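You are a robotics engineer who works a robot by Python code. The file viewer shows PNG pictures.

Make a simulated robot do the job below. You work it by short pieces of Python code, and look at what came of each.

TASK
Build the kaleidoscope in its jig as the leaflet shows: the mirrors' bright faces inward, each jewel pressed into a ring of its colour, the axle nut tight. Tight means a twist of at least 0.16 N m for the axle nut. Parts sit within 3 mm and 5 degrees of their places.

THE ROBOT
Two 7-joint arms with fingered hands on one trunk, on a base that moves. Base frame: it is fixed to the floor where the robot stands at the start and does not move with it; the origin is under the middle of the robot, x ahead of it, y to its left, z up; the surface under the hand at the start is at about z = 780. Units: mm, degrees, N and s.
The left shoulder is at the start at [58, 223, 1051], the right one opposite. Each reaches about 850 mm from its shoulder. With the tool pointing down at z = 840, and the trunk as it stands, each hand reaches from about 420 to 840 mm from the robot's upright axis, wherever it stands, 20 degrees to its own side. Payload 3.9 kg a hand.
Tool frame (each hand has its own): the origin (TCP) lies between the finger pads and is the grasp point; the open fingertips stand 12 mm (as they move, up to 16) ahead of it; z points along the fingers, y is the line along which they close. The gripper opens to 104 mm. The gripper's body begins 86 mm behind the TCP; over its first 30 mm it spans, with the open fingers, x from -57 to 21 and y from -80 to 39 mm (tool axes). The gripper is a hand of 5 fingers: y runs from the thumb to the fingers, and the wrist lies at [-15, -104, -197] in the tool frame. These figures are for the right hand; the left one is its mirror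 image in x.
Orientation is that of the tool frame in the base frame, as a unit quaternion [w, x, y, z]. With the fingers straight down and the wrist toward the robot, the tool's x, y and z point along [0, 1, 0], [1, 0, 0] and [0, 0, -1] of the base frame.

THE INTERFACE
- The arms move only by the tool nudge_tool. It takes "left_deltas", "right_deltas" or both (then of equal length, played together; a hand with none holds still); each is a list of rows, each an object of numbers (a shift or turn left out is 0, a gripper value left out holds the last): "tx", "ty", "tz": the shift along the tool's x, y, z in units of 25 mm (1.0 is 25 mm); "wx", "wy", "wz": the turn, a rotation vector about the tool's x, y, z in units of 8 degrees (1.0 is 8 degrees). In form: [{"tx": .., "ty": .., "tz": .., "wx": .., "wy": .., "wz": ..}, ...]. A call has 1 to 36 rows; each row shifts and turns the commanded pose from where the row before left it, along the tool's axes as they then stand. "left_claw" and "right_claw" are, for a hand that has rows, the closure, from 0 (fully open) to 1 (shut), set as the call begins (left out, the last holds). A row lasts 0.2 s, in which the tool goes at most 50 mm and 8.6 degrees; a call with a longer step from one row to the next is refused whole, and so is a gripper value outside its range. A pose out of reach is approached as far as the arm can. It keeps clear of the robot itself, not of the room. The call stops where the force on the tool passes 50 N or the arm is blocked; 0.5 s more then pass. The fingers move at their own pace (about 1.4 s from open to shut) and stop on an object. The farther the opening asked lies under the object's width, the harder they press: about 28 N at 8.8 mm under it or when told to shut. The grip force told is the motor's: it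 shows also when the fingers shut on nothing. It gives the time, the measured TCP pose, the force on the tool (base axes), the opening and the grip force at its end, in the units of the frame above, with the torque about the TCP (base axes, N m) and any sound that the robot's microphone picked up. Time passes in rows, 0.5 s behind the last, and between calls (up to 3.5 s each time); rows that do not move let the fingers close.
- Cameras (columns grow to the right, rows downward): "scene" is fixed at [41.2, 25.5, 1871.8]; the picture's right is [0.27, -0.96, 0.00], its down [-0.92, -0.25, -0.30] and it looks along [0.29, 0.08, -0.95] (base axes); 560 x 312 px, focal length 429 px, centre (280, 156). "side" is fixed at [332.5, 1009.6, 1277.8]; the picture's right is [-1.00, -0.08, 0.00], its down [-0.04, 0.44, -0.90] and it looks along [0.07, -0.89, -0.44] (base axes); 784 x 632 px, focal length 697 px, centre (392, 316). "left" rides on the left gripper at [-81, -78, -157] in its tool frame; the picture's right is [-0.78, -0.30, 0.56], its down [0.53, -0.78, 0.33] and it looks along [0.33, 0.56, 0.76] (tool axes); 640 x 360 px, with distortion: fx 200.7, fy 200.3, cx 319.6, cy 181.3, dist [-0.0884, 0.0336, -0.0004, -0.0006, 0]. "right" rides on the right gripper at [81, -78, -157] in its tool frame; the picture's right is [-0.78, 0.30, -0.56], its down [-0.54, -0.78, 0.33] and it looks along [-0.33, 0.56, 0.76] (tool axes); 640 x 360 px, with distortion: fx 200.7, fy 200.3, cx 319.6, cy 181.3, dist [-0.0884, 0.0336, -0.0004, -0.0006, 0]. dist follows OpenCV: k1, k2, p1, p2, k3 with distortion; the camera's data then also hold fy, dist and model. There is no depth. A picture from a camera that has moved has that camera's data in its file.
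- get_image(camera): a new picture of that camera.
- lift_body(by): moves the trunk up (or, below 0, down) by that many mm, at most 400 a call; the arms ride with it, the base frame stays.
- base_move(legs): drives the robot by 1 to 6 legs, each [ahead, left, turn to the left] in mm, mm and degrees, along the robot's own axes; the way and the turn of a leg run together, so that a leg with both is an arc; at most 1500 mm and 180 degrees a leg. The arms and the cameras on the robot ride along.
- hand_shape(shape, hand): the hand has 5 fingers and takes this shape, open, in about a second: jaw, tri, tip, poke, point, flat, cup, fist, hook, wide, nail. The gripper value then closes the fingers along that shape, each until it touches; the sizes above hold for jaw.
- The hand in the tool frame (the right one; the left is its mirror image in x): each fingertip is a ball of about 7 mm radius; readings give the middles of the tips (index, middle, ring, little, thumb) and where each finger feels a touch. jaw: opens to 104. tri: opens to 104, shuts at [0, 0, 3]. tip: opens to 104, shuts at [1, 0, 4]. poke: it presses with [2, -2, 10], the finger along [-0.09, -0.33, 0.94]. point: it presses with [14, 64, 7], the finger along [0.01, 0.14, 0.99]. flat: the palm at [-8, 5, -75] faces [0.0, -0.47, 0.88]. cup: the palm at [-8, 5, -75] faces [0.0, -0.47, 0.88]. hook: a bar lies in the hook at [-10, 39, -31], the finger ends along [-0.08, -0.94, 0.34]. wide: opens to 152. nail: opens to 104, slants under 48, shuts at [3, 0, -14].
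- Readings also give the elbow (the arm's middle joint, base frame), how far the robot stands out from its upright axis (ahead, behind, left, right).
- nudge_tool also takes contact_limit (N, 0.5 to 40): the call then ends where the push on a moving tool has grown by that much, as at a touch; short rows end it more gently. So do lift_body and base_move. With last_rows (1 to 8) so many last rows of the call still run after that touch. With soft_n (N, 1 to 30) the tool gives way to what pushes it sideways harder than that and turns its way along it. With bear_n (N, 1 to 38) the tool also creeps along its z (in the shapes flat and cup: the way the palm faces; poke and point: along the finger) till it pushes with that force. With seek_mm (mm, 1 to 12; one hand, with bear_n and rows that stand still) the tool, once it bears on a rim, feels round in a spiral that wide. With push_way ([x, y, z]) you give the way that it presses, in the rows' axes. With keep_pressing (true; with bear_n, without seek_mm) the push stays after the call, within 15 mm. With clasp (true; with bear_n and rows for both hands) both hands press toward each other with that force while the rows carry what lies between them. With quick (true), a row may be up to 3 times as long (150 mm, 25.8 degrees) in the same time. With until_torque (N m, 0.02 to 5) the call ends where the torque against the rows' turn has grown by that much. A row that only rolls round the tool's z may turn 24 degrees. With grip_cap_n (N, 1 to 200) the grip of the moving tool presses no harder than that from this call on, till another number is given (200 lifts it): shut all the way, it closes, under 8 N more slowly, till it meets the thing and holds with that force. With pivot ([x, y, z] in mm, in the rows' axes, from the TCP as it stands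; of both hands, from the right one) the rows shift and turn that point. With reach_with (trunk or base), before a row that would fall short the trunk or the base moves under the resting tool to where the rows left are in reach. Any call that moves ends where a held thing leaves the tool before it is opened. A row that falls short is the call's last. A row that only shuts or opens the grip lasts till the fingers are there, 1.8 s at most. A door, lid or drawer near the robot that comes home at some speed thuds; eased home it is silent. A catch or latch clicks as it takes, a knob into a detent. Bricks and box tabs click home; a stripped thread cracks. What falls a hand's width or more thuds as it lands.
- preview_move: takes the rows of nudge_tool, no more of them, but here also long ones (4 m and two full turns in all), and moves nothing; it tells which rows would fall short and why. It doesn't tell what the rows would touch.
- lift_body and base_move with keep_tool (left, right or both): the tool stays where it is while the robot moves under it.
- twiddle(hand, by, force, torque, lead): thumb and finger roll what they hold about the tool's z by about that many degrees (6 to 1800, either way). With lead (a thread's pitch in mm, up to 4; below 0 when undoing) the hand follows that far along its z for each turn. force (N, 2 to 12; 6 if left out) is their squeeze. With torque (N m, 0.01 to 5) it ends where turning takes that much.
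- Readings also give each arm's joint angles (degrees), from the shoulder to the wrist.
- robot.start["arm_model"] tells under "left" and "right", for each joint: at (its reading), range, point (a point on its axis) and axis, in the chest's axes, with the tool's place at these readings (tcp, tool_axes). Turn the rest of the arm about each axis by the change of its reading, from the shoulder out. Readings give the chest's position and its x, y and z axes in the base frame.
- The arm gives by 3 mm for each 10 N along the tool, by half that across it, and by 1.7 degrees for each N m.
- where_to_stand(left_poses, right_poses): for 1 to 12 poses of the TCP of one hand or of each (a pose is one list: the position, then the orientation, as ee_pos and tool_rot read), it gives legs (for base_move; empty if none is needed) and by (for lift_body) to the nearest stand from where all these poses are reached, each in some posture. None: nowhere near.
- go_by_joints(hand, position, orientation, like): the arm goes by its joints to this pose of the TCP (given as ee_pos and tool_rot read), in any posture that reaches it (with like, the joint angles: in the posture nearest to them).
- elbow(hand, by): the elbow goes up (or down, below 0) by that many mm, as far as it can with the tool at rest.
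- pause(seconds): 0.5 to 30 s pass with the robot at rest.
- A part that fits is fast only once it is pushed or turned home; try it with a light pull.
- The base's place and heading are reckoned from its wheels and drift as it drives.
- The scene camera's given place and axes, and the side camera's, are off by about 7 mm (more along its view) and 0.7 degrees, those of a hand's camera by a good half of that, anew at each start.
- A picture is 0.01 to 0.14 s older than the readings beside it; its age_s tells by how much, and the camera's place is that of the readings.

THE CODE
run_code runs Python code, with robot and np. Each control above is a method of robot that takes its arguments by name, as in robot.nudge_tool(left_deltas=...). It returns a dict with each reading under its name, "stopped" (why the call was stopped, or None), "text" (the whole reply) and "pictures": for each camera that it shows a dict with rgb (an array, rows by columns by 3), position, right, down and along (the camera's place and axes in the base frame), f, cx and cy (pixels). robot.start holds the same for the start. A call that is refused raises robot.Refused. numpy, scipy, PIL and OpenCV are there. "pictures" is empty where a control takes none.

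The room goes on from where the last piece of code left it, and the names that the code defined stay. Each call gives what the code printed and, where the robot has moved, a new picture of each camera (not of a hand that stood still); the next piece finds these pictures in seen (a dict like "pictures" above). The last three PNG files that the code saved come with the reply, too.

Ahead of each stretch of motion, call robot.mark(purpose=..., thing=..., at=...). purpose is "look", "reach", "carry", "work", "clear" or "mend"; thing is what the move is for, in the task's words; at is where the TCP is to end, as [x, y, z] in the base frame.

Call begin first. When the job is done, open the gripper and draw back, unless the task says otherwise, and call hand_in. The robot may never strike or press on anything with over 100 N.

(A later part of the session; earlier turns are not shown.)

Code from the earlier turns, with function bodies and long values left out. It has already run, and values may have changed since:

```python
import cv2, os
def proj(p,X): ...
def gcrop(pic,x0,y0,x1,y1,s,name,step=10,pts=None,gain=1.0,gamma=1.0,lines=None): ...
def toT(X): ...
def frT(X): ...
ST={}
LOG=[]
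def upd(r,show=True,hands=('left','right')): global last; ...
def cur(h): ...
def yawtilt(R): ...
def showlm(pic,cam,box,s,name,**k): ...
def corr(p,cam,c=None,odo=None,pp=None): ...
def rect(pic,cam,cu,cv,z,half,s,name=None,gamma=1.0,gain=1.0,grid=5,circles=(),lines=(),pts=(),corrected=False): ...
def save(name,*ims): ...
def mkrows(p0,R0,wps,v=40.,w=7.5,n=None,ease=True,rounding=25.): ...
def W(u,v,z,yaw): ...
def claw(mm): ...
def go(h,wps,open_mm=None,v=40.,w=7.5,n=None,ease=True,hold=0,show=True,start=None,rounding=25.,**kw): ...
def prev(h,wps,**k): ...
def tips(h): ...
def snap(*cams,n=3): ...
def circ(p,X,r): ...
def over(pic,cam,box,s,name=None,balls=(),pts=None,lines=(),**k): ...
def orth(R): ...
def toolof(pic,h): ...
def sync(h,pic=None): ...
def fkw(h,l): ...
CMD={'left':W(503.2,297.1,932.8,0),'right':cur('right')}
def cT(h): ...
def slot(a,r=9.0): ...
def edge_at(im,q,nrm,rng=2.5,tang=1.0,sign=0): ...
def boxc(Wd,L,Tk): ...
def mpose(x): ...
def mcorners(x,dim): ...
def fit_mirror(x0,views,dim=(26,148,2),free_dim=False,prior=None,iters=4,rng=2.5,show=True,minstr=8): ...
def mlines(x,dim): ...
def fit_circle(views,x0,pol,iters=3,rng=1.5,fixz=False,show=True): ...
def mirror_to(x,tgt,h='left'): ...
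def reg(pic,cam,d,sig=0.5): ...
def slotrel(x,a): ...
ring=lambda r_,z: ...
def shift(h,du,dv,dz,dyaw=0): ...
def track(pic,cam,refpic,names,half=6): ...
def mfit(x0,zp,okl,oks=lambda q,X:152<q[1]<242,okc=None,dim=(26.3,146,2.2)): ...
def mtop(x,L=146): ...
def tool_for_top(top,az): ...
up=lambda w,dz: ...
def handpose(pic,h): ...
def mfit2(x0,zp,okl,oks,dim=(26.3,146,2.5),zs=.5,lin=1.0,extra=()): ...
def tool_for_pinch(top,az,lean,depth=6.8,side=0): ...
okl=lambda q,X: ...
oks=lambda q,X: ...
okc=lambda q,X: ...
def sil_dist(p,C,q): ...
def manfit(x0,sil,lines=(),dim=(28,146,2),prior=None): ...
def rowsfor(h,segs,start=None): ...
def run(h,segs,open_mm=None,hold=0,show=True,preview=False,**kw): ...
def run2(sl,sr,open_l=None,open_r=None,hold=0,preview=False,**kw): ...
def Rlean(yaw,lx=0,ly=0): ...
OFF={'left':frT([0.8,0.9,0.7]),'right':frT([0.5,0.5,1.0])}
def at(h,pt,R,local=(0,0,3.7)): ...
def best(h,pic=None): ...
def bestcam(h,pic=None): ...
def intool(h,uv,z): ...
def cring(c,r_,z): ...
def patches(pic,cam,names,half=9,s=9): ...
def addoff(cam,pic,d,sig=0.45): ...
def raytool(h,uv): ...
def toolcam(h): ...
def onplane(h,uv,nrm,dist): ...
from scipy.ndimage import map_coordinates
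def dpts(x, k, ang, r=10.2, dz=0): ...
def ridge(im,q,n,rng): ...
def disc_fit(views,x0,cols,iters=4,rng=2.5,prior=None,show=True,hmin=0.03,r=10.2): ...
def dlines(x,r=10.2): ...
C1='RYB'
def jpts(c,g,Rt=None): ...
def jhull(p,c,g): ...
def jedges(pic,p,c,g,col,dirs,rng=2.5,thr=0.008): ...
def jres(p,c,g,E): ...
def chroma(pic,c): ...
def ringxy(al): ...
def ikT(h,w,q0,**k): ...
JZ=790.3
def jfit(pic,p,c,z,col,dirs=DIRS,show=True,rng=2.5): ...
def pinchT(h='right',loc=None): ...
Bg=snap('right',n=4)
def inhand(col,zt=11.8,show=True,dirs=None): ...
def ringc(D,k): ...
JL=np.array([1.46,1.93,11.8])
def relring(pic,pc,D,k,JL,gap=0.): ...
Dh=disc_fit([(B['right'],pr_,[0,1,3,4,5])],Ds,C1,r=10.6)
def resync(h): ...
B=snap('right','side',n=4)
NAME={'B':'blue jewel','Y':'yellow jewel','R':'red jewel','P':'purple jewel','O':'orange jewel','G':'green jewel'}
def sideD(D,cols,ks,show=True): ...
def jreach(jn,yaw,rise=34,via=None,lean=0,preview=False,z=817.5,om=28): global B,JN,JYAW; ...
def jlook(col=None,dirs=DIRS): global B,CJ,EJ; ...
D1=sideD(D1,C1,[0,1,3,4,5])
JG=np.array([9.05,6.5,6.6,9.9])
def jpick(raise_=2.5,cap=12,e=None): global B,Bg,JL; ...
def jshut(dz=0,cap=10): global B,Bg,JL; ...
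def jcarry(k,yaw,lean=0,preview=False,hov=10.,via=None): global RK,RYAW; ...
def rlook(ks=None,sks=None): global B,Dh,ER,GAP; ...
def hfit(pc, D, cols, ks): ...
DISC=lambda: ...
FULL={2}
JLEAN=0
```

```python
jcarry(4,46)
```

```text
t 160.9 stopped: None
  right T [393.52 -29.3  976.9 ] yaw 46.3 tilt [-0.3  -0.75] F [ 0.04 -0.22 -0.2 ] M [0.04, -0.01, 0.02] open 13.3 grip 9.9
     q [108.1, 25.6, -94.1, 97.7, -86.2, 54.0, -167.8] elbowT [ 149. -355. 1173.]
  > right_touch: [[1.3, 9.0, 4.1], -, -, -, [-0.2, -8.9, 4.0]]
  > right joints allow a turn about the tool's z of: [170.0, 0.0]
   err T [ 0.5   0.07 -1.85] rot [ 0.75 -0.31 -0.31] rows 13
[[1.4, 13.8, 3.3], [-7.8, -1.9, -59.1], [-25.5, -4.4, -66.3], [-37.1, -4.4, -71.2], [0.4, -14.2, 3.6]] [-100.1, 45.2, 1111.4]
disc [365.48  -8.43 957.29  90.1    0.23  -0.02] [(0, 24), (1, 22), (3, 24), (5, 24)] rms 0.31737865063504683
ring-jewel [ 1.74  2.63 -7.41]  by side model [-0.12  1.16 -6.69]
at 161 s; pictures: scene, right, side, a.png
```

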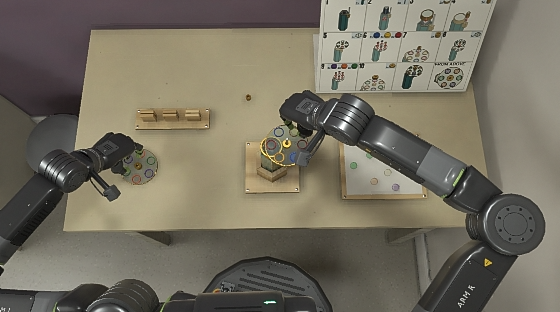

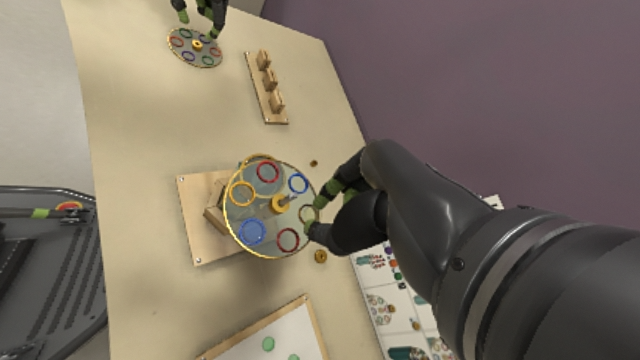

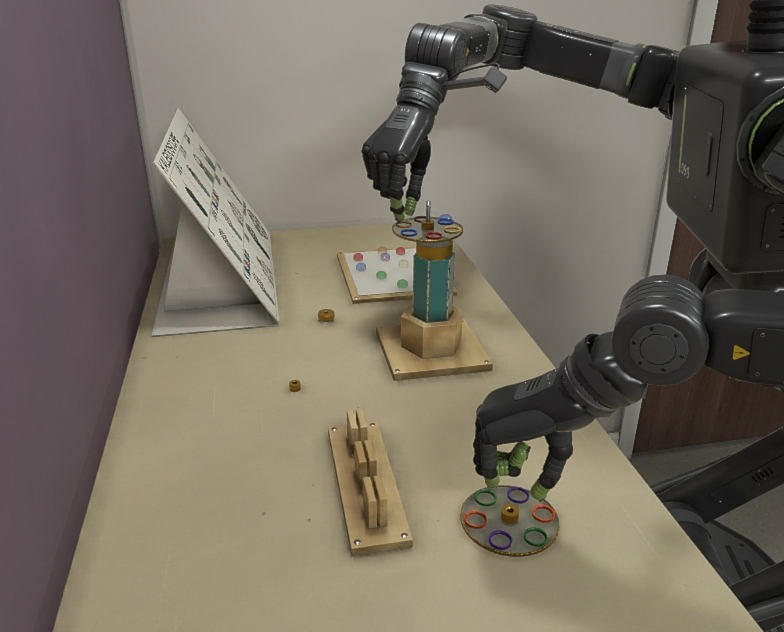

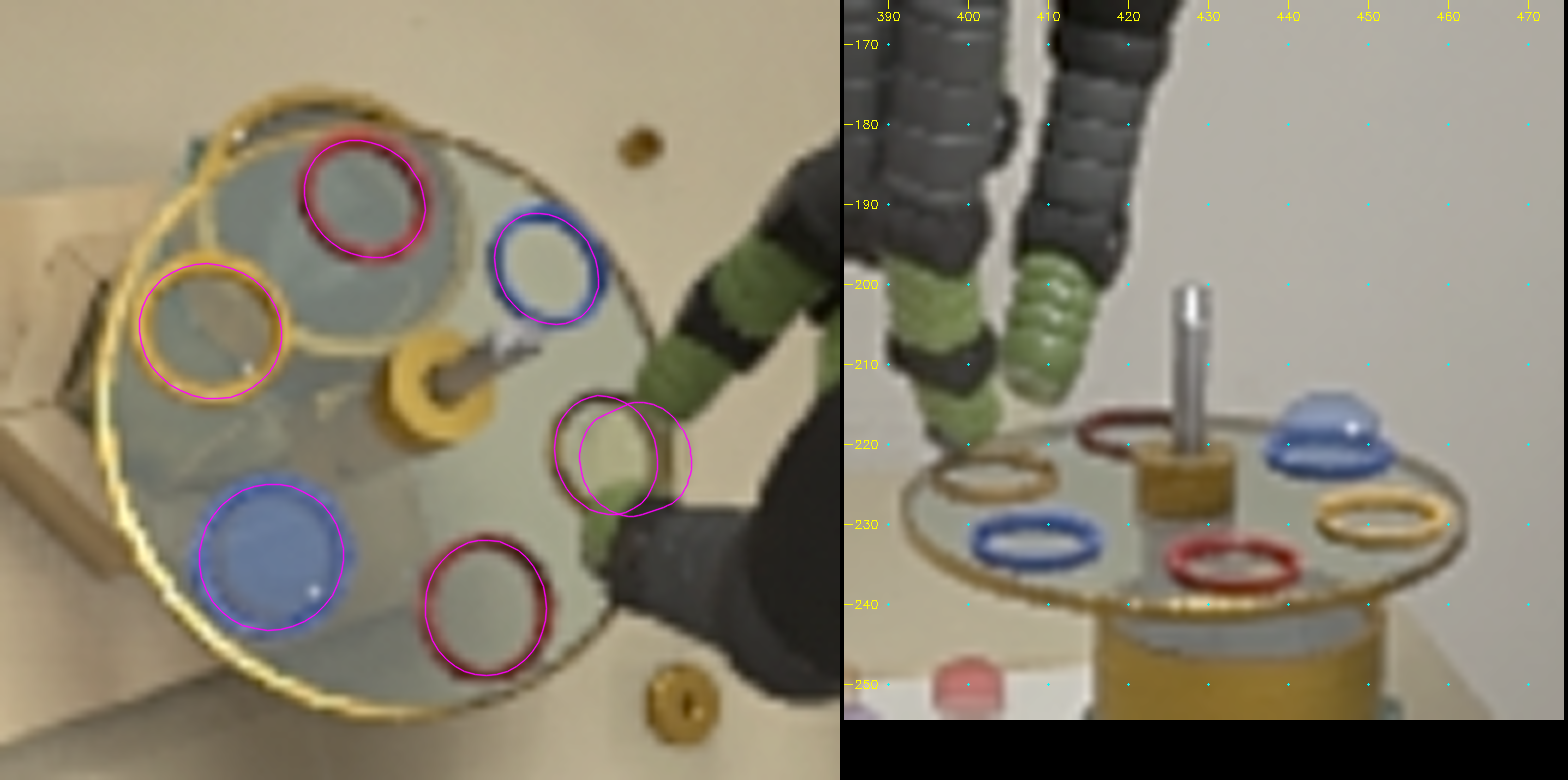

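```python
def jset(e=None,lim=1.5):
    global B,Dh
    e=ER if e is None else e; D,cols=DISC()
    d=GAP-1.5      # down to the ring's top
    r=run('right',[([shift('right',e[0],e[1],-max(d-3,0))],dict(n=2,ease=False)),([shift('right',e[0],e[1],-(d+9))],dict(n=10,ease=False))],contact_limit=lim)
    B=snap('right','side',n=4); pc=corr(B['right'],'right'); ps=corr(B['side'],'side')
    ks=[k for k in range(6) if k!=RK and k not in FULL]
    if len(ks)>=2:
        Dh=disc_fit([(B['right'],pc,ks)],Dh,cols,r=10.9,prior=[3,3,2,9,4,4])
        p,R=toolof(B['right'],'right'); Jh=toT(p+R@JL); print('ring-jewel',ringc(Dh,RK)-Jh)
    q=proj(ps,frT(ringc(D,RK)))[0]
    a=gcrop(B['right'],285,185,345,245,12,None,gamma=0.8,step=0)
    b=gcrop(B['side'],q[0]-22,q[1]-28,q[0]+22,q[1]+14,16,None,gamma=0.7)
    save('a.png',a,b)
for r_ in(10.6,10.9,11.2): disc_fit([(B['right'],corr(B['right'],'right'),[0,1,3,5])],Dh,C1,r=r_)
jset()
```

```text
disc [365.47  -8.39 957.35  90.02   0.13   0.07] [(0, 24), (1, 24), (3, 24), (5, 24)] rms 0.31301949659564615
disc [366.18  -8.48 956.06  90.67   1.5    0.75] [(0, 24), (1, 18), (3, 24), (5, 24)] rms 0.5423114472716057
disc [366.85  -8.48 954.94  91.05   2.27   1.42] [(0, 24), (1, 13), (3, 24), (5, 24)] rms 0.6914904380066765
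t 162.9 stopped: stopped in row 7 (right hand): the force on the tool changed by as much as was asked; the commanded pose now lies on the row's line, as far along as the tool got
  right T [396.62 -26.32 970.2 ] yaw 46.3 tilt [-0.3  -0.75] F [0.04 0.51 0.8 ] M [-0.02, -0.01, 0.02] open 13.3 grip 9.7
     q [107.4, 25.2, -94.4, 97.4, -86.9, 53.5, -167.5] elbowT [ 150. -353. 1170.]
  > right_touch: [[1.3, 8.6, 3.8], -, -, -, [0.2, -8.9, 4.2]]
  > right joints allow a turn about the tool's z of: [170.0, 0.0]
  > stopped in row 7 (right hand): the force on the tool changed by as much as was asked; the commanded pose now lies on the row's line, as far along as the tool got
   err T [1.87 0.41 6.36] rot [ 0.75 -0.31 -0.31] rows 12
disc [365.19  -9.11 958.16  90.75   3.29   2.67] [(0, 24), (1, 24), (3, 24), (5, 24)] rms 0.5863813199017197
ring-jewel [ 0.49  0.77 -3.52]
at 163 s; pictures: scene, right, side, a.png
```

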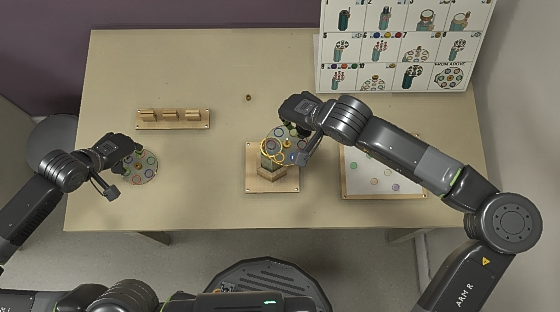

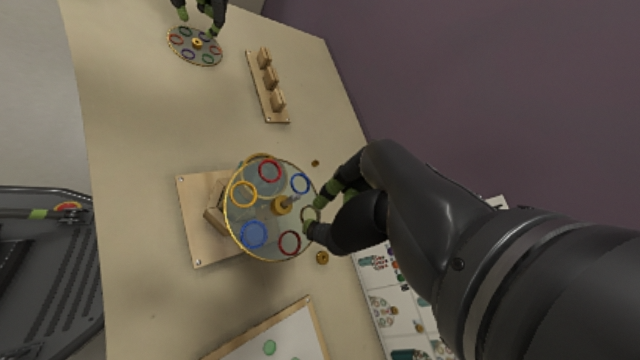

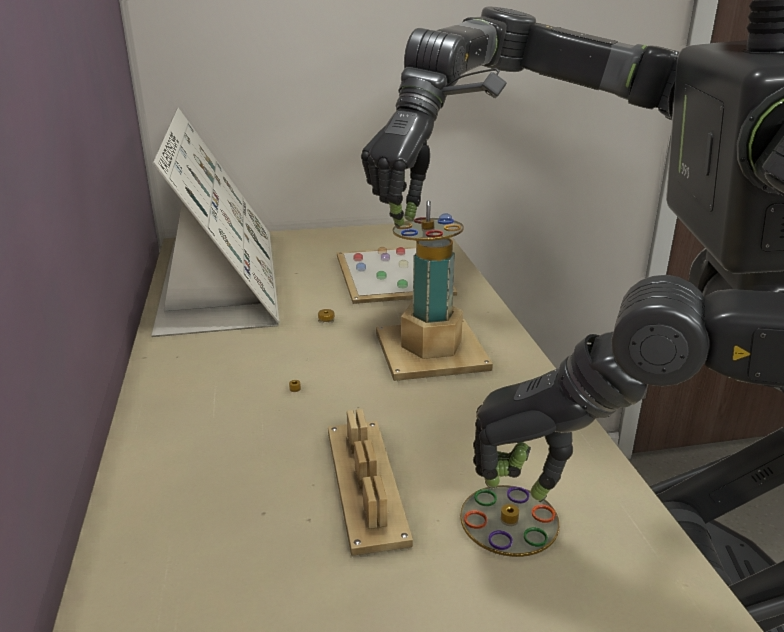

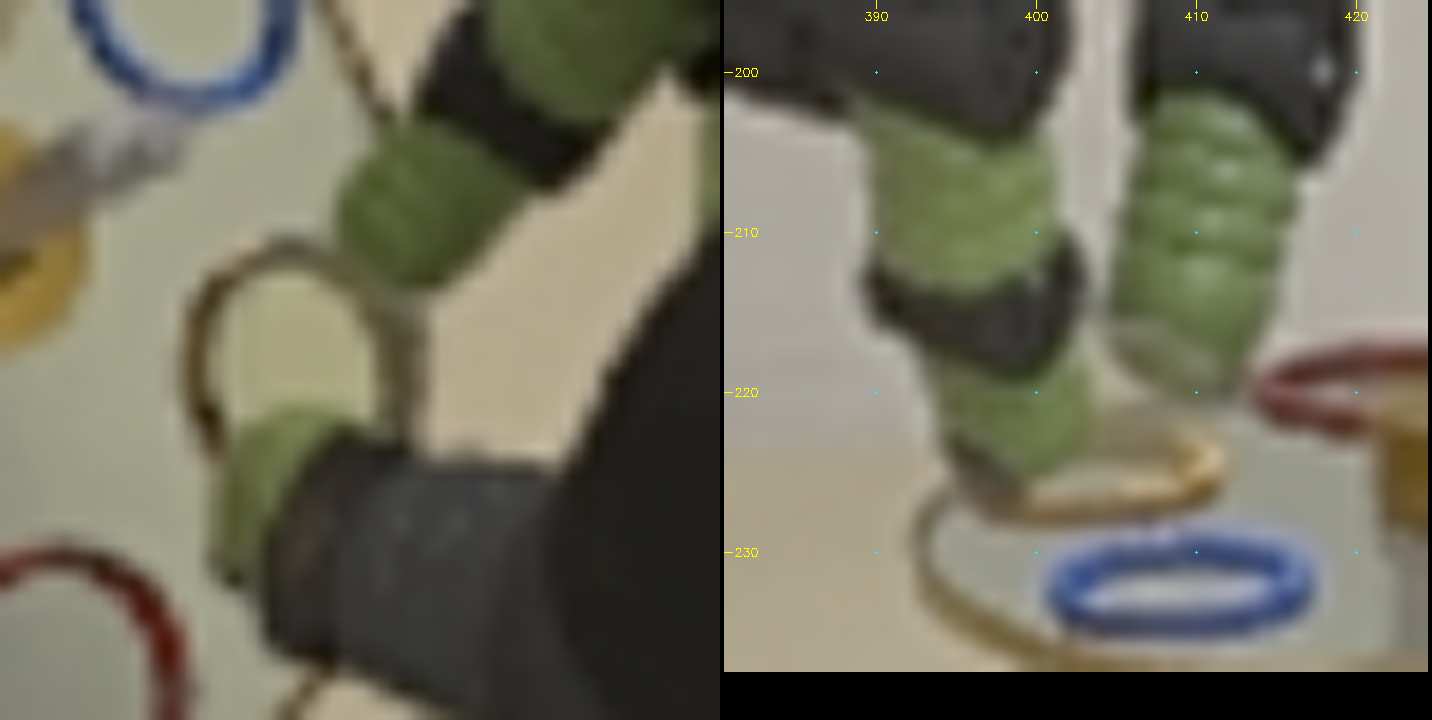

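```python
B=snap('right','side',n=10); pc=corr(B['right'],'right'); ps=corr(B['side'],'side')
Dh=disc_fit([(B['right'],pc,[0,1,3,5])],Dh,C1,r=10.5,prior=[3,3,2,9,4,4])
p,R=toolof(B['right'],'right'); Jh=toT(p+R@JL); print('ring-jewel',ringc(Dh,RK)-Jh, 'ring in tool',R.T@(frT(ringc(Dh,RK))-p))
for gp in(0,1,2): e_=relring(B['right'],pc,Dh,RK,JL,gp)[0]; print(gp,e_,R.T@frT(e_))
Ds=disc_fit([(B['side'],ps,[0,1,3,5])],D1,C1,r=10.6,prior=[.5,.3,5,5,5,5]); print(ringc(Ds,RK))
def enh(pic,box,s,c):
    im=chroma(pic,c)[box[1]:box[3],box[0]:box[2]]; lo,hi=np.percentile(im,[5,90]); im=np.clip((im-lo)/(hi-lo),0,1)*255
    return cv2.resize(np.repeat(im[:,:,None],3,2).astype(np.uint8),None,fx=s,fy=s,interpolation=cv2.INTER_CUBIC)
a=gcrop(B['right'],295,195,330,235,16,None,gamma=1.3,gain=1.3,step=5,lines=[jhull(pc,Jh,JG),proj(pc,dlines(Dh,10.5)[RK])])
b=gcrop(B['right'],295,195,330,235,16,None,gamma=1.3,gain=1.3,step=0)
c=gcrop(B['side'],390,205,420,235,20,None,gamma=1.3,gain=1.3,step=5)
save('a.png',a,b,c)
```

```text
disc [364.46  -9.37 959.49  90.75   3.52   2.35] [(0, 24), (1, 24), (3, 24), (5, 24)] rms 0.23187956034831844
ring-jewel [-0.23  0.53 -2.09] ring in tool [ 1.14  1.69 13.87]
0 [-0.62  0.51 -1.5 ] [ 0.81 -0.04  1.5 ]
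1 [ 0.04  0.54 -2.5 ] [0.36 0.45 2.49]
2 [ 0.69  0.57 -3.5 ] [-0.09  0.93  3.49]
disc [363.06  -9.36 958.61  88.85   3.68   2.79] [(0, 20), (1, 16), (3, 12), (5, 17)] rms 0.4568661455129078
[393.08 -27.46 955.98]
at 163 s; pictures: a.png
```

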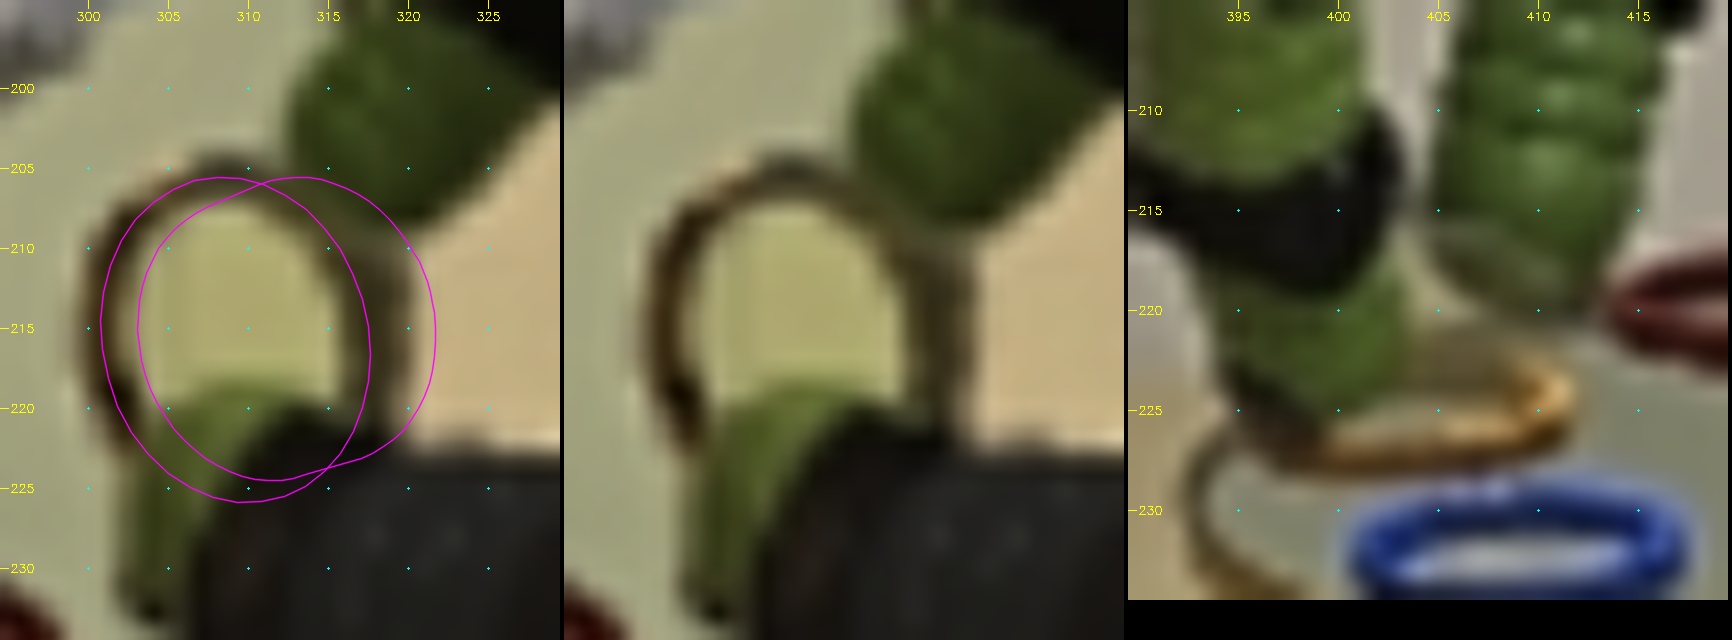

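```python
def rcheck():
    global B,Dh,Ds
    D,cols=DISC(); B=snap('right','side',n=6); pc=corr(B['right'],'right'); ps=corr(B['side'],'side')
    ks=[k for k in range(6) if k!=RK and k not in FULL]
    p,R=toolof(B['right'],'right')
    if len(ks)>=2:
        Dh=disc_fit([(B['right'],pc,ks)],Dh,cols,r=10.5,prior=[3,3,2,9,4,4]); print('ring in tool',R.T@(frT(ringc(Dh,RK))-p),'JL',JL)
    q=proj(ps,frT(ringc(D,RK)))[0]
    a=gcrop(B['right'],290,190,335,235,15,None,gamma=1.0,step=5)
    b=gcrop(B['side'],q[0]-17,q[1]-22,q[0]+17,q[1]+12,20,None,gamma=1.0,step=5)
    save('a.png',a,b)
robot.mark(purpose='work',thing='yellow jewel',at=list(CMD['right'][0]-[0,0,4]))
c0=CMD['right']
r=run('right',[([shift('right',-0.2,0.4,0)],dict(n=1))],hold=4,bear_n=6)
print(ST['right_fingertips']); rcheck()
```

```text
t 164.1 stopped: None
  right T [394.54 -26.37 968.1 ] yaw 46.2 tilt [-0.24 -0.65] F [ 1.01 -1.21  3.9 ] M [0.01, 0.0, 0.02] open 13.4 grip 10.4
     q [107.1, 25.2, -94.5, 97.4, -87.3, 53.2, -167.5] elbowT [ 151. -350. 1169.]
  > left_mean force: [-0.15, -0.2, 0.11]
  > right_mean force: [0.71, -0.2, 3.86]
  > right_touch: [[1.0, 8.5, 3.3], -, -, -, [1.0, -8.6, 3.5]]
  > right joints allow a turn about the tool's z of: [170.0, 0.0]
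   err T [-0.02 -0.03 -2.1 ] rot [ 0.64 -0.28 -0.2 ] rows 5
[[1.4, 13.8, 3.3], [-7.8, -1.9, -59.1], [-25.5, -4.4, -66.3], [-37.1, -4.4, -71.2], [1.1, -14.7, 2.9]]
disc [364.47  -7.86 959.68  91.1    3.65   3.24] [(0, 24), (1, 24), (3, 24), (5, 24)] rms 0.23588720937385363
ring in tool [ 1.73  1.33 11.84] JL [ 0.6   1.44 11.79]
at 164 s; pictures: scene, side, a.png
```

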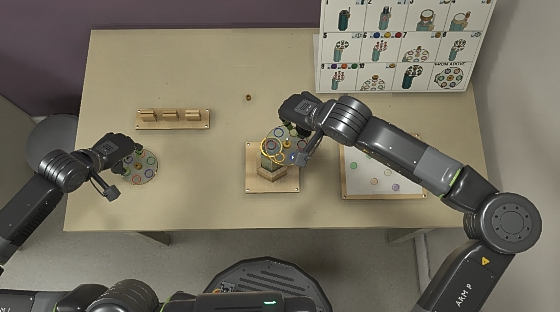

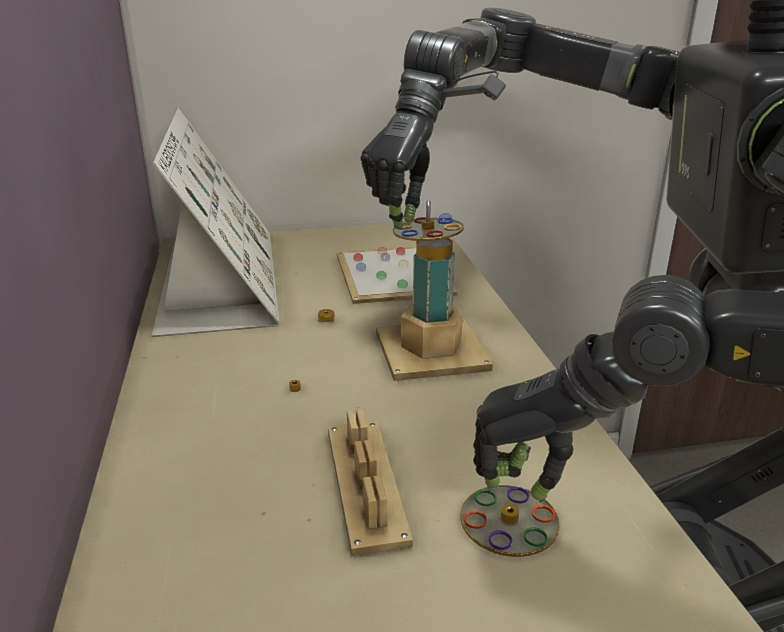

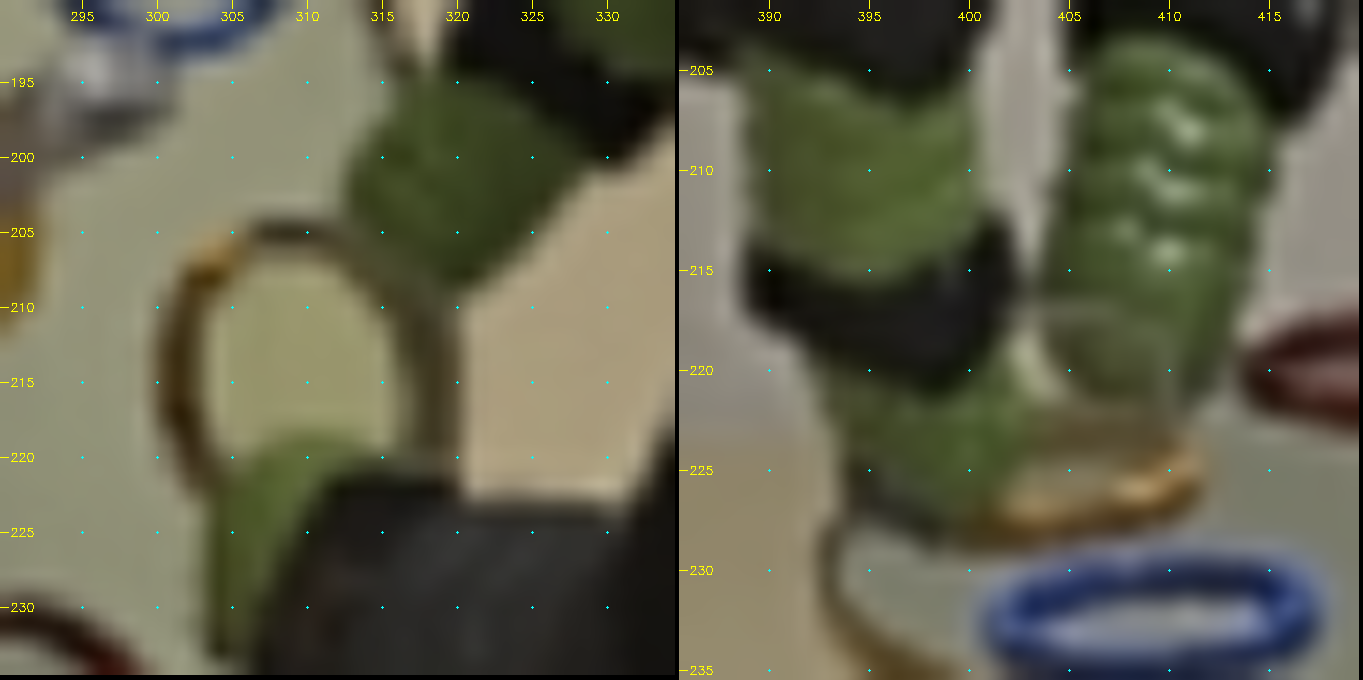

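```python
r=run('right',[([shift('right',0,0,0)],dict(n=1))],hold=4,bear_n=12)
print(ST['right_fingertips']); rcheck()
```

```text
t 165.3 stopped: None
  right T [395.65 -25.33 966.2 ] yaw 46.3 tilt [ 0.19 -0.37] F [ 0.69 -1.64 11.7 ] M [0.03, 0.03, 0.0] open 13.7 grip 10.3
     q [106.8, 25.2, -94.6, 97.4, -87.8, 52.8, -167.4] elbowT [ 150. -355. 1167.]
  > left_mean force: [-0.1, -0.07, -0.14]
  > right_mean force: [1.32, -0.95, 9.02]
  > right_touch: [[2.4, 10.8, 6.5], -, -, -, [1.2, -8.4, 3.6]]
  > right joints allow a turn about the tool's z of: [170.0, 0.0]
   err T [ 1.12  1.04 -1.9 ] rot [-0.5  -0.11 -0.11] rows 5
[[1.4, 13.8, 3.3], [-7.8, -1.9, -59.1], [-25.5, -4.4, -66.3], [-37.1, -4.4, -71.2], [-0.6, -14.5, 3.3]]
disc [365.05  -8.33 958.09  91.84   3.23   4.19] [(0, 24), (1, 24), (3, 24), (5, 24)] rms 0.2370671287478368
ring in tool [ 1.95  0.99 10.68] JL [ 0.6   1.44 11.79]
at 165 s; pictures: scene, side, a.png
```

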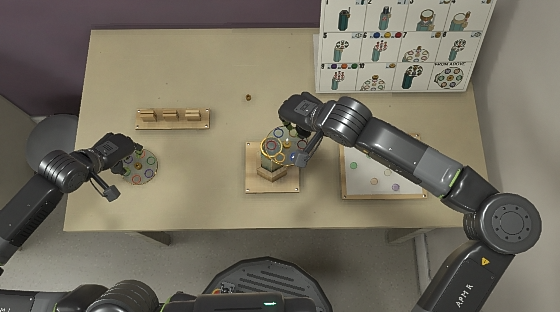

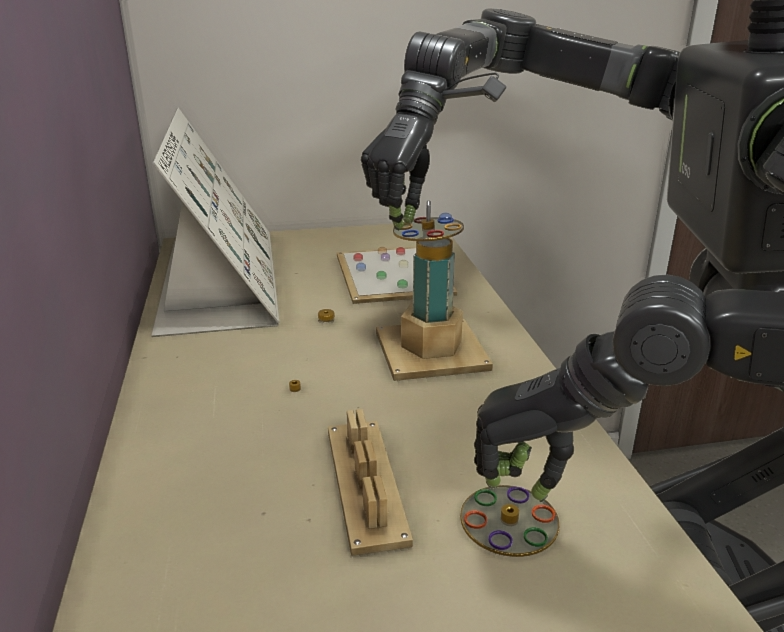

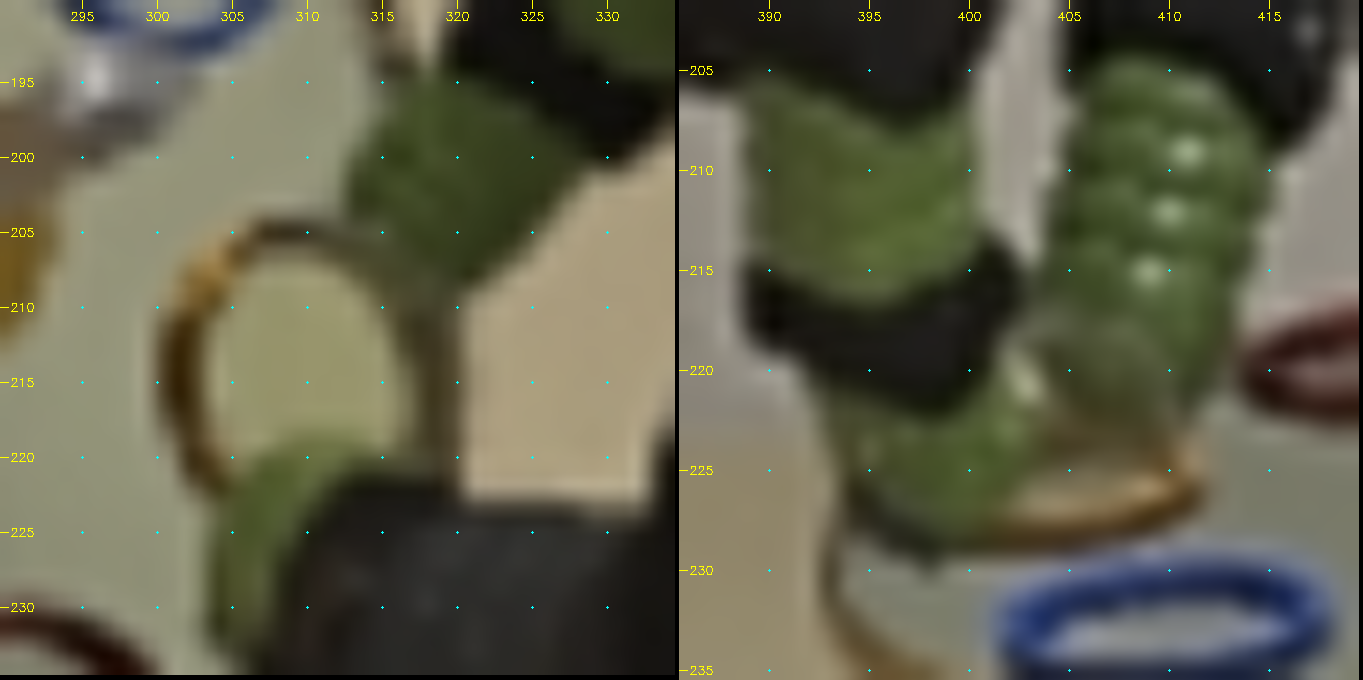

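```python
def jrelease(rise=19,om=22):
    global B,Dh,EP
    D,cols=DISC(); Rg=Rlean(*RYAW); CMD['right']=(CMD['right'][0],Rg)
    robot.mark(purpose='work',thing=NAME[JN[0]],at=list(CMD['right'][0]+[0,0,rise]))
    r=run('right',[([shift('right',0,0,2.5)],dict(n=2,ease=False)),([shift('right',0,0,rise)],dict(n=2,ease=False))],open_mm=om)
    resync('right'); plook()
def plook(ks=None):
    global B,Dh,EP
    D,cols=DISC(); B=snap('right','side',n=4); pc=corr(B['right'],'right'); ps=corr(B['side'],'side')
    ks=[k for k in range(6) if k!=RK and k not in FULL] if ks is None else ks
    Dh=hfit(pc,np.r_[D[:3],Dh[3],0,0],cols,ks)
    p,R=toolof(B['right'],'right'); rc=ringc(Dh,RK); EP=rc+[0,0,9.5]-toT(p+R@np.array([0.5,-0.5,11.3])); print('top-tips',EP)
    q=proj(pc,frT(rc))[0]
    a=gcrop(B['right'],q[0]-45,q[1]-40,q[0]+30,q[1]+25,10,None,lines=[proj(pc,l) for l in dlines(Dh,10.6)],gamma=0.9,step=0)
    q=proj(ps,frT(ringc(D,RK)))[0]
    b=gcrop(B['side'],q[0]-20,q[1]-24,q[0]+20,q[1]+12,18,None,gamma=0.9,step=5)
    save('a.png',a,b)
def jpress(F=12,n=6,e=None):
    e=EP if e is None else e
    robot.mark(purpose='work',thing=NAME[JN[0]],at=list(CMD['right'][0]-[0,0,7]))
    r=run('right',[([shift('right',e[0],e[1],0)],dict(n=2,ease=False))],hold=n,open_mm=0,grip_cap_n=12,bear_n=F)
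    ok='snap' in r['text']; print('SNAP' if ok else 'no snap')
    if ok: FULL.add(RK)
    CMD['right']=(cur('right')[0]-[0,0,0.3*max(ST['right_wrist_force'][2],0)]-OFF['right'],Rlean(*RYAW))
    return ok
jrelease()
```

```text
t 166.6 stopped: None
  right T [394.99 -26.6  979.2 ] yaw 46.3 tilt [ 0.03 -0.41] F [-0.26 -0.55 -0.2 ] M [0.01, 0.03, 0.0] open 22.7 grip 0.1
     q [107.9, 25.3, -93.5, 97.4, -86.6, 54.2, -167.5] elbowT [ 149. -352. 1174.]
  > right joints allow a turn about the tool's z of: [170.0, 0.0]
   err T [-0.66 -1.27 -6.  ] rot [ 0.28 -0.31 -0.31] rows 4
disc [364.37  -8.94 959.08  92.22   0.82  -0.01] [(0, 24), (1, 15), (3, 24), (5, 24)] rms 0.2725930026408377
top-tips [ 0.81  2.68 -1.11]
at 167 s; pictures: scene, right, side, a.png
```

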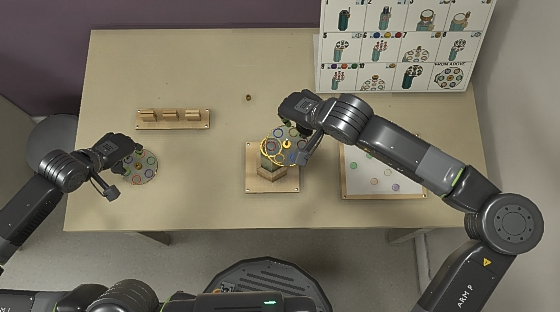

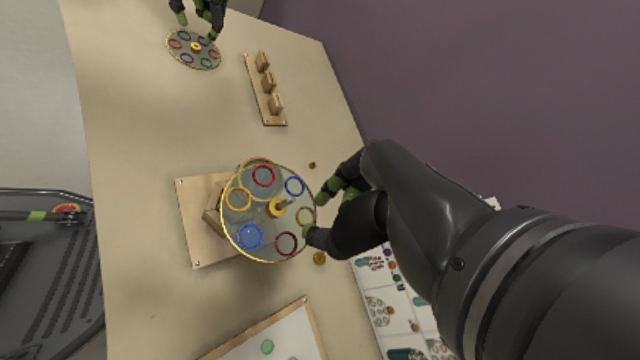

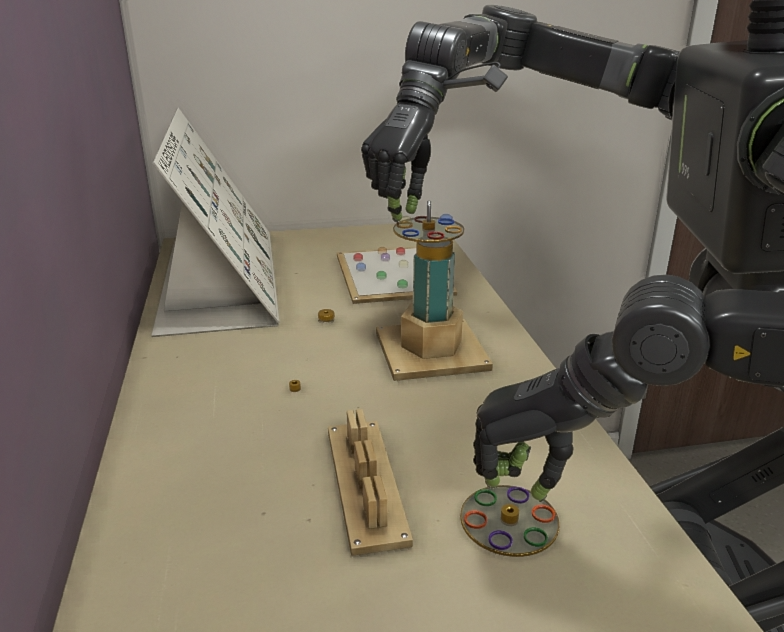

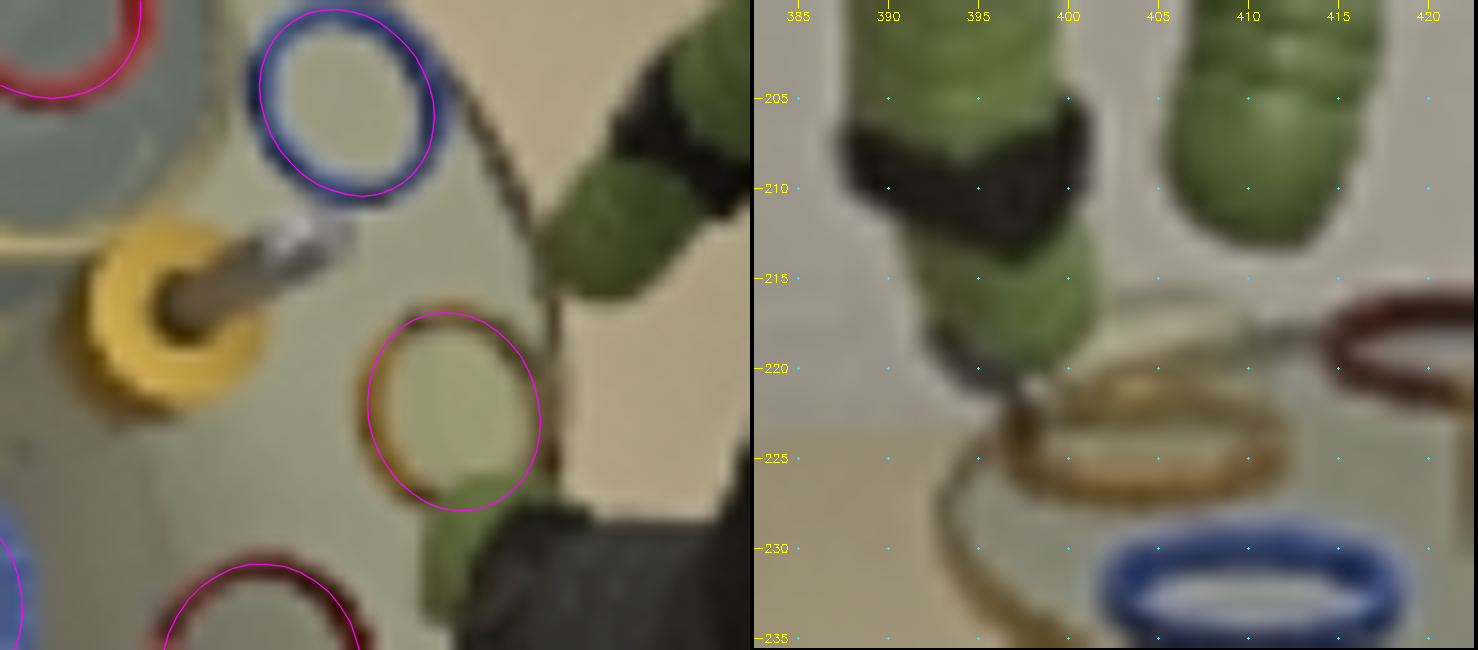

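```python
def jpress(F=12,n=6,e=None):
    e=EP if e is None else e; dz=max(0,e[2]+2.2)
    robot.mark(purpose='work',thing=NAME[JN[0]],at=list(CMD['right'][0]-[0,0,7]))
    r=run('right',[([shift('right',e[0],e[1],dz)],dict(n=1,ease=False))],hold=n+1,open_mm=0,grip_cap_n=12,bear_n=F)
    ok='snap' in r['text']; print('SNAP' if ok else 'no snap')
    if ok: FULL.add(RK)
    CMD['right']=(cur('right')[0]-[0,0,0.45*max(ST['right_wrist_force'][2],0)]-OFF['right'],Rlean(*RYAW))
    return ok
if jpress():
    jreach('R2',0)
    D1=sideD(D1,C1,[0,1,3,5])
```

```text
t 168.7 stopped: None
  right T [397.12 -21.9  975.8 ] yaw 46.1 tilt [ 0.4  -0.23] F [ 0.65 -1.01 12.5 ] M [0.05, 0.03, 0.03] open 0.0 grip 6.3
     q [107.3, 24.9, -93.6, 97.3, -87.6, 53.5, -166.9] elbowT [ 150. -353. 1169.]
  > left_mean force: [-0.14, -0.13, 0.14]
  > right_mean force: [0.92, -0.33, 4.64]
  > right_touch: [[2.4, 0.0, 6.6], -, -, -, [0.2, -5.4, 5.9]]
  > right joints allow a turn about the tool's z of: [170.0, 0.0]
   err T [ 1.82  2.53 -3.49] rot [-0.11 -0.44 -0.06] rows 8
no snap
at 169 s; pictures: scene, right, side
```

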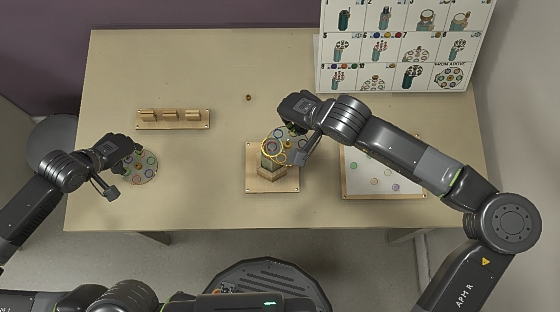

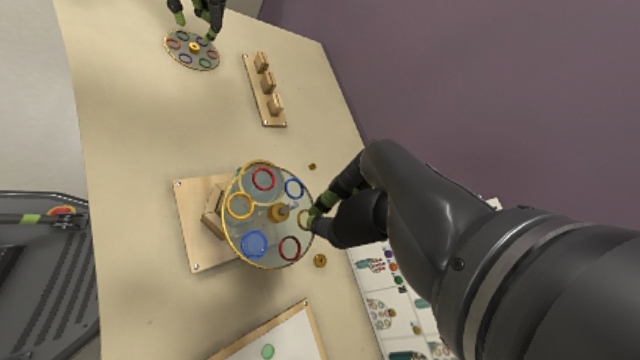

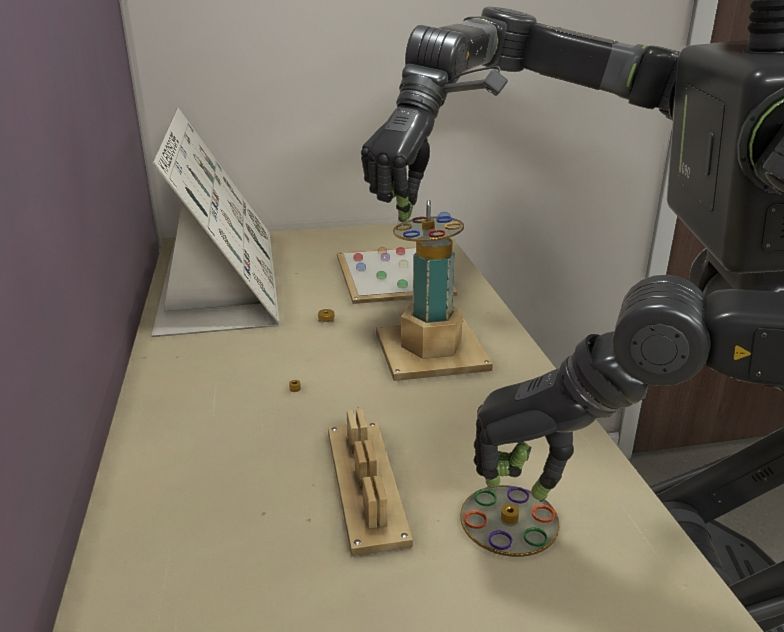

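```python
print(ST['right_fingertips']); print([ (L['t'],L.get('heard')) for L in LOG[-14:]])
rcheck()
Ds=disc_fit([(B['side'],corr(B['side'],'side'),[0,1,3,5])],Ds,C1,r=10.6,prior=[.5,.3,5,5,5,5]); print(ringc(Ds,RK))
```

```text
[[2.2, 1.7, 4.8], [-9.6, -4.6, -49.9], [-24.4, -6.8, -58.6], [-36.3, -8.1, -64.4], [-1.7, -7.5, 2.7]]
[(144.5, None), (146.6, None), (148.9, 'snap'), (151.7, None), (153.9, None), (155.0, None), (156.7, None), (157.8, None), (160.9, None), (162.9, None), (164.1, None), (165.3, None), (166.6, None), (168.7, None)]
disc [363.6  -10.4  959.31  95.79   2.56   4.84] [(0, 24), (1, 24), (3, 24), (5, 24)] rms 0.20355403577249664
ring in tool [ 0.43 -0.91 20.07] JL [ 0.6   1.44 11.79]
disc [363.49  -9.41 959.1   93.67   2.63   5.49] [(0, 21), (1, 18), (3, 15), (5, 18)] rms 0.39187197977812516
[394.81 -24.92 955.37]
at 169 s; pictures: a.png
```

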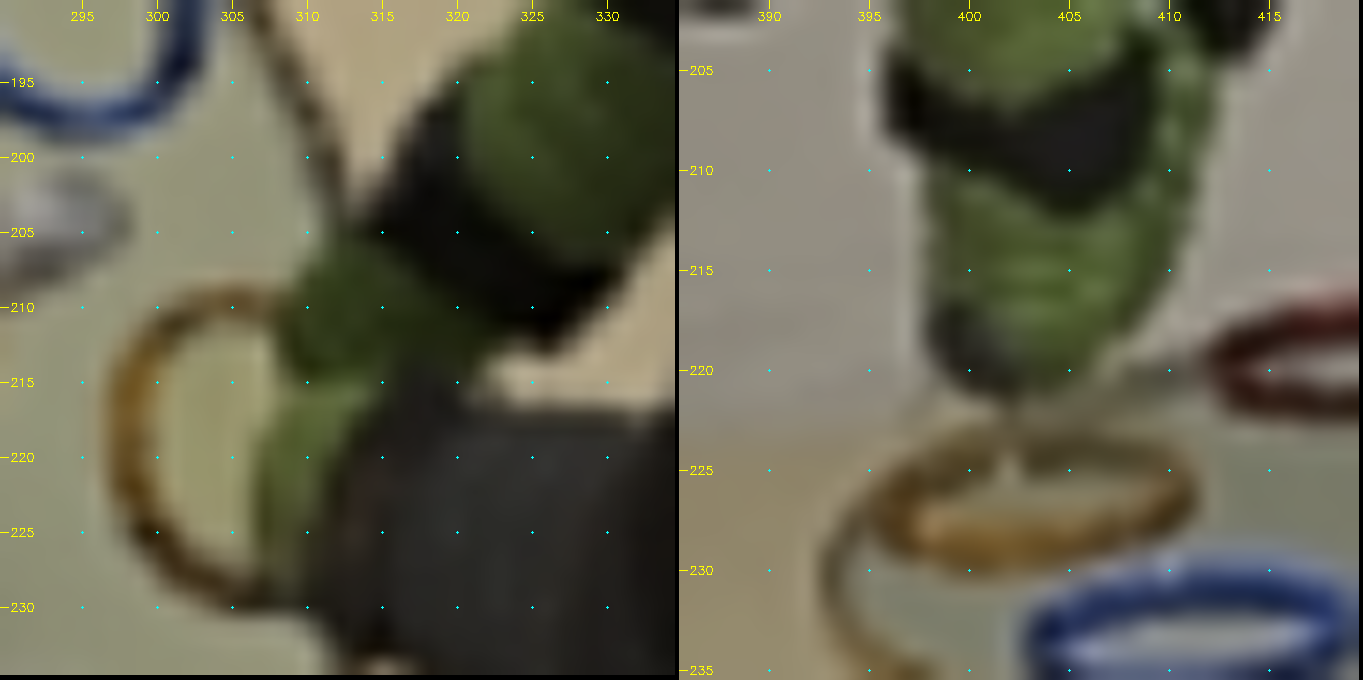

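```python
def jmore(F=17,n=4):
    r=robot.nudge_tool(right_deltas=[{}]*n,bear_n=F); upd(r,hands=('right',))
    ok='snap' in r['text']; print('SNAP' if ok else 'no snap')
    if ok: FULL.add(RK)
    CMD['right']=(cur('right')[0]-[0,0,0.45*max(ST['right_wrist_force'][2],0)]-OFF['right'],Rlean(*RYAW))
    return ok
ok=jmore(17); print(ST['right_fingertips']); rcheck()
```

```text
t 169.8 stopped: None
  right T [397.59 -21.71 976.  ] yaw 46.1 tilt [ 0.87 -0.1 ] F [ 2.16 -1.95 17.9 ] M [0.01, -0.02, 0.01] open 0.0 grip 4.9
     q [107.3, 25.0, -93.6, 97.4, -87.9, 53.3, -166.8] elbowT [ 150. -353. 1169.]
  > left_mean force: [0.18, -0.09, -0.06]
  > right_mean force: [2.12, -1.36, 15.64]
  > right_touch: [[3.2, 2.1, 8.0], -, -, -, [-0.2, -4.0, 6.5]]
  > right joints allow a turn about the tool's z of: [170.0, 0.0]
no snap
[[2.4, 3.0, 3.9], [-9.5, -4.2, -52.6], [-24.7, -7.3, -59.9], [-37.2, -7.8, -65.5], [-1.1, -7.0, 4.0]]
disc [364.48 -11.01 959.92  97.27   2.22   5.36] [(0, 24), (1, 24), (3, 24), (5, 24)] rms 0.2071915250935153
ring in tool [ 1.05 -0.23 20.67] JL [ 0.6   1.44 11.79]
at 170 s; pictures: scene, side, a.png
```

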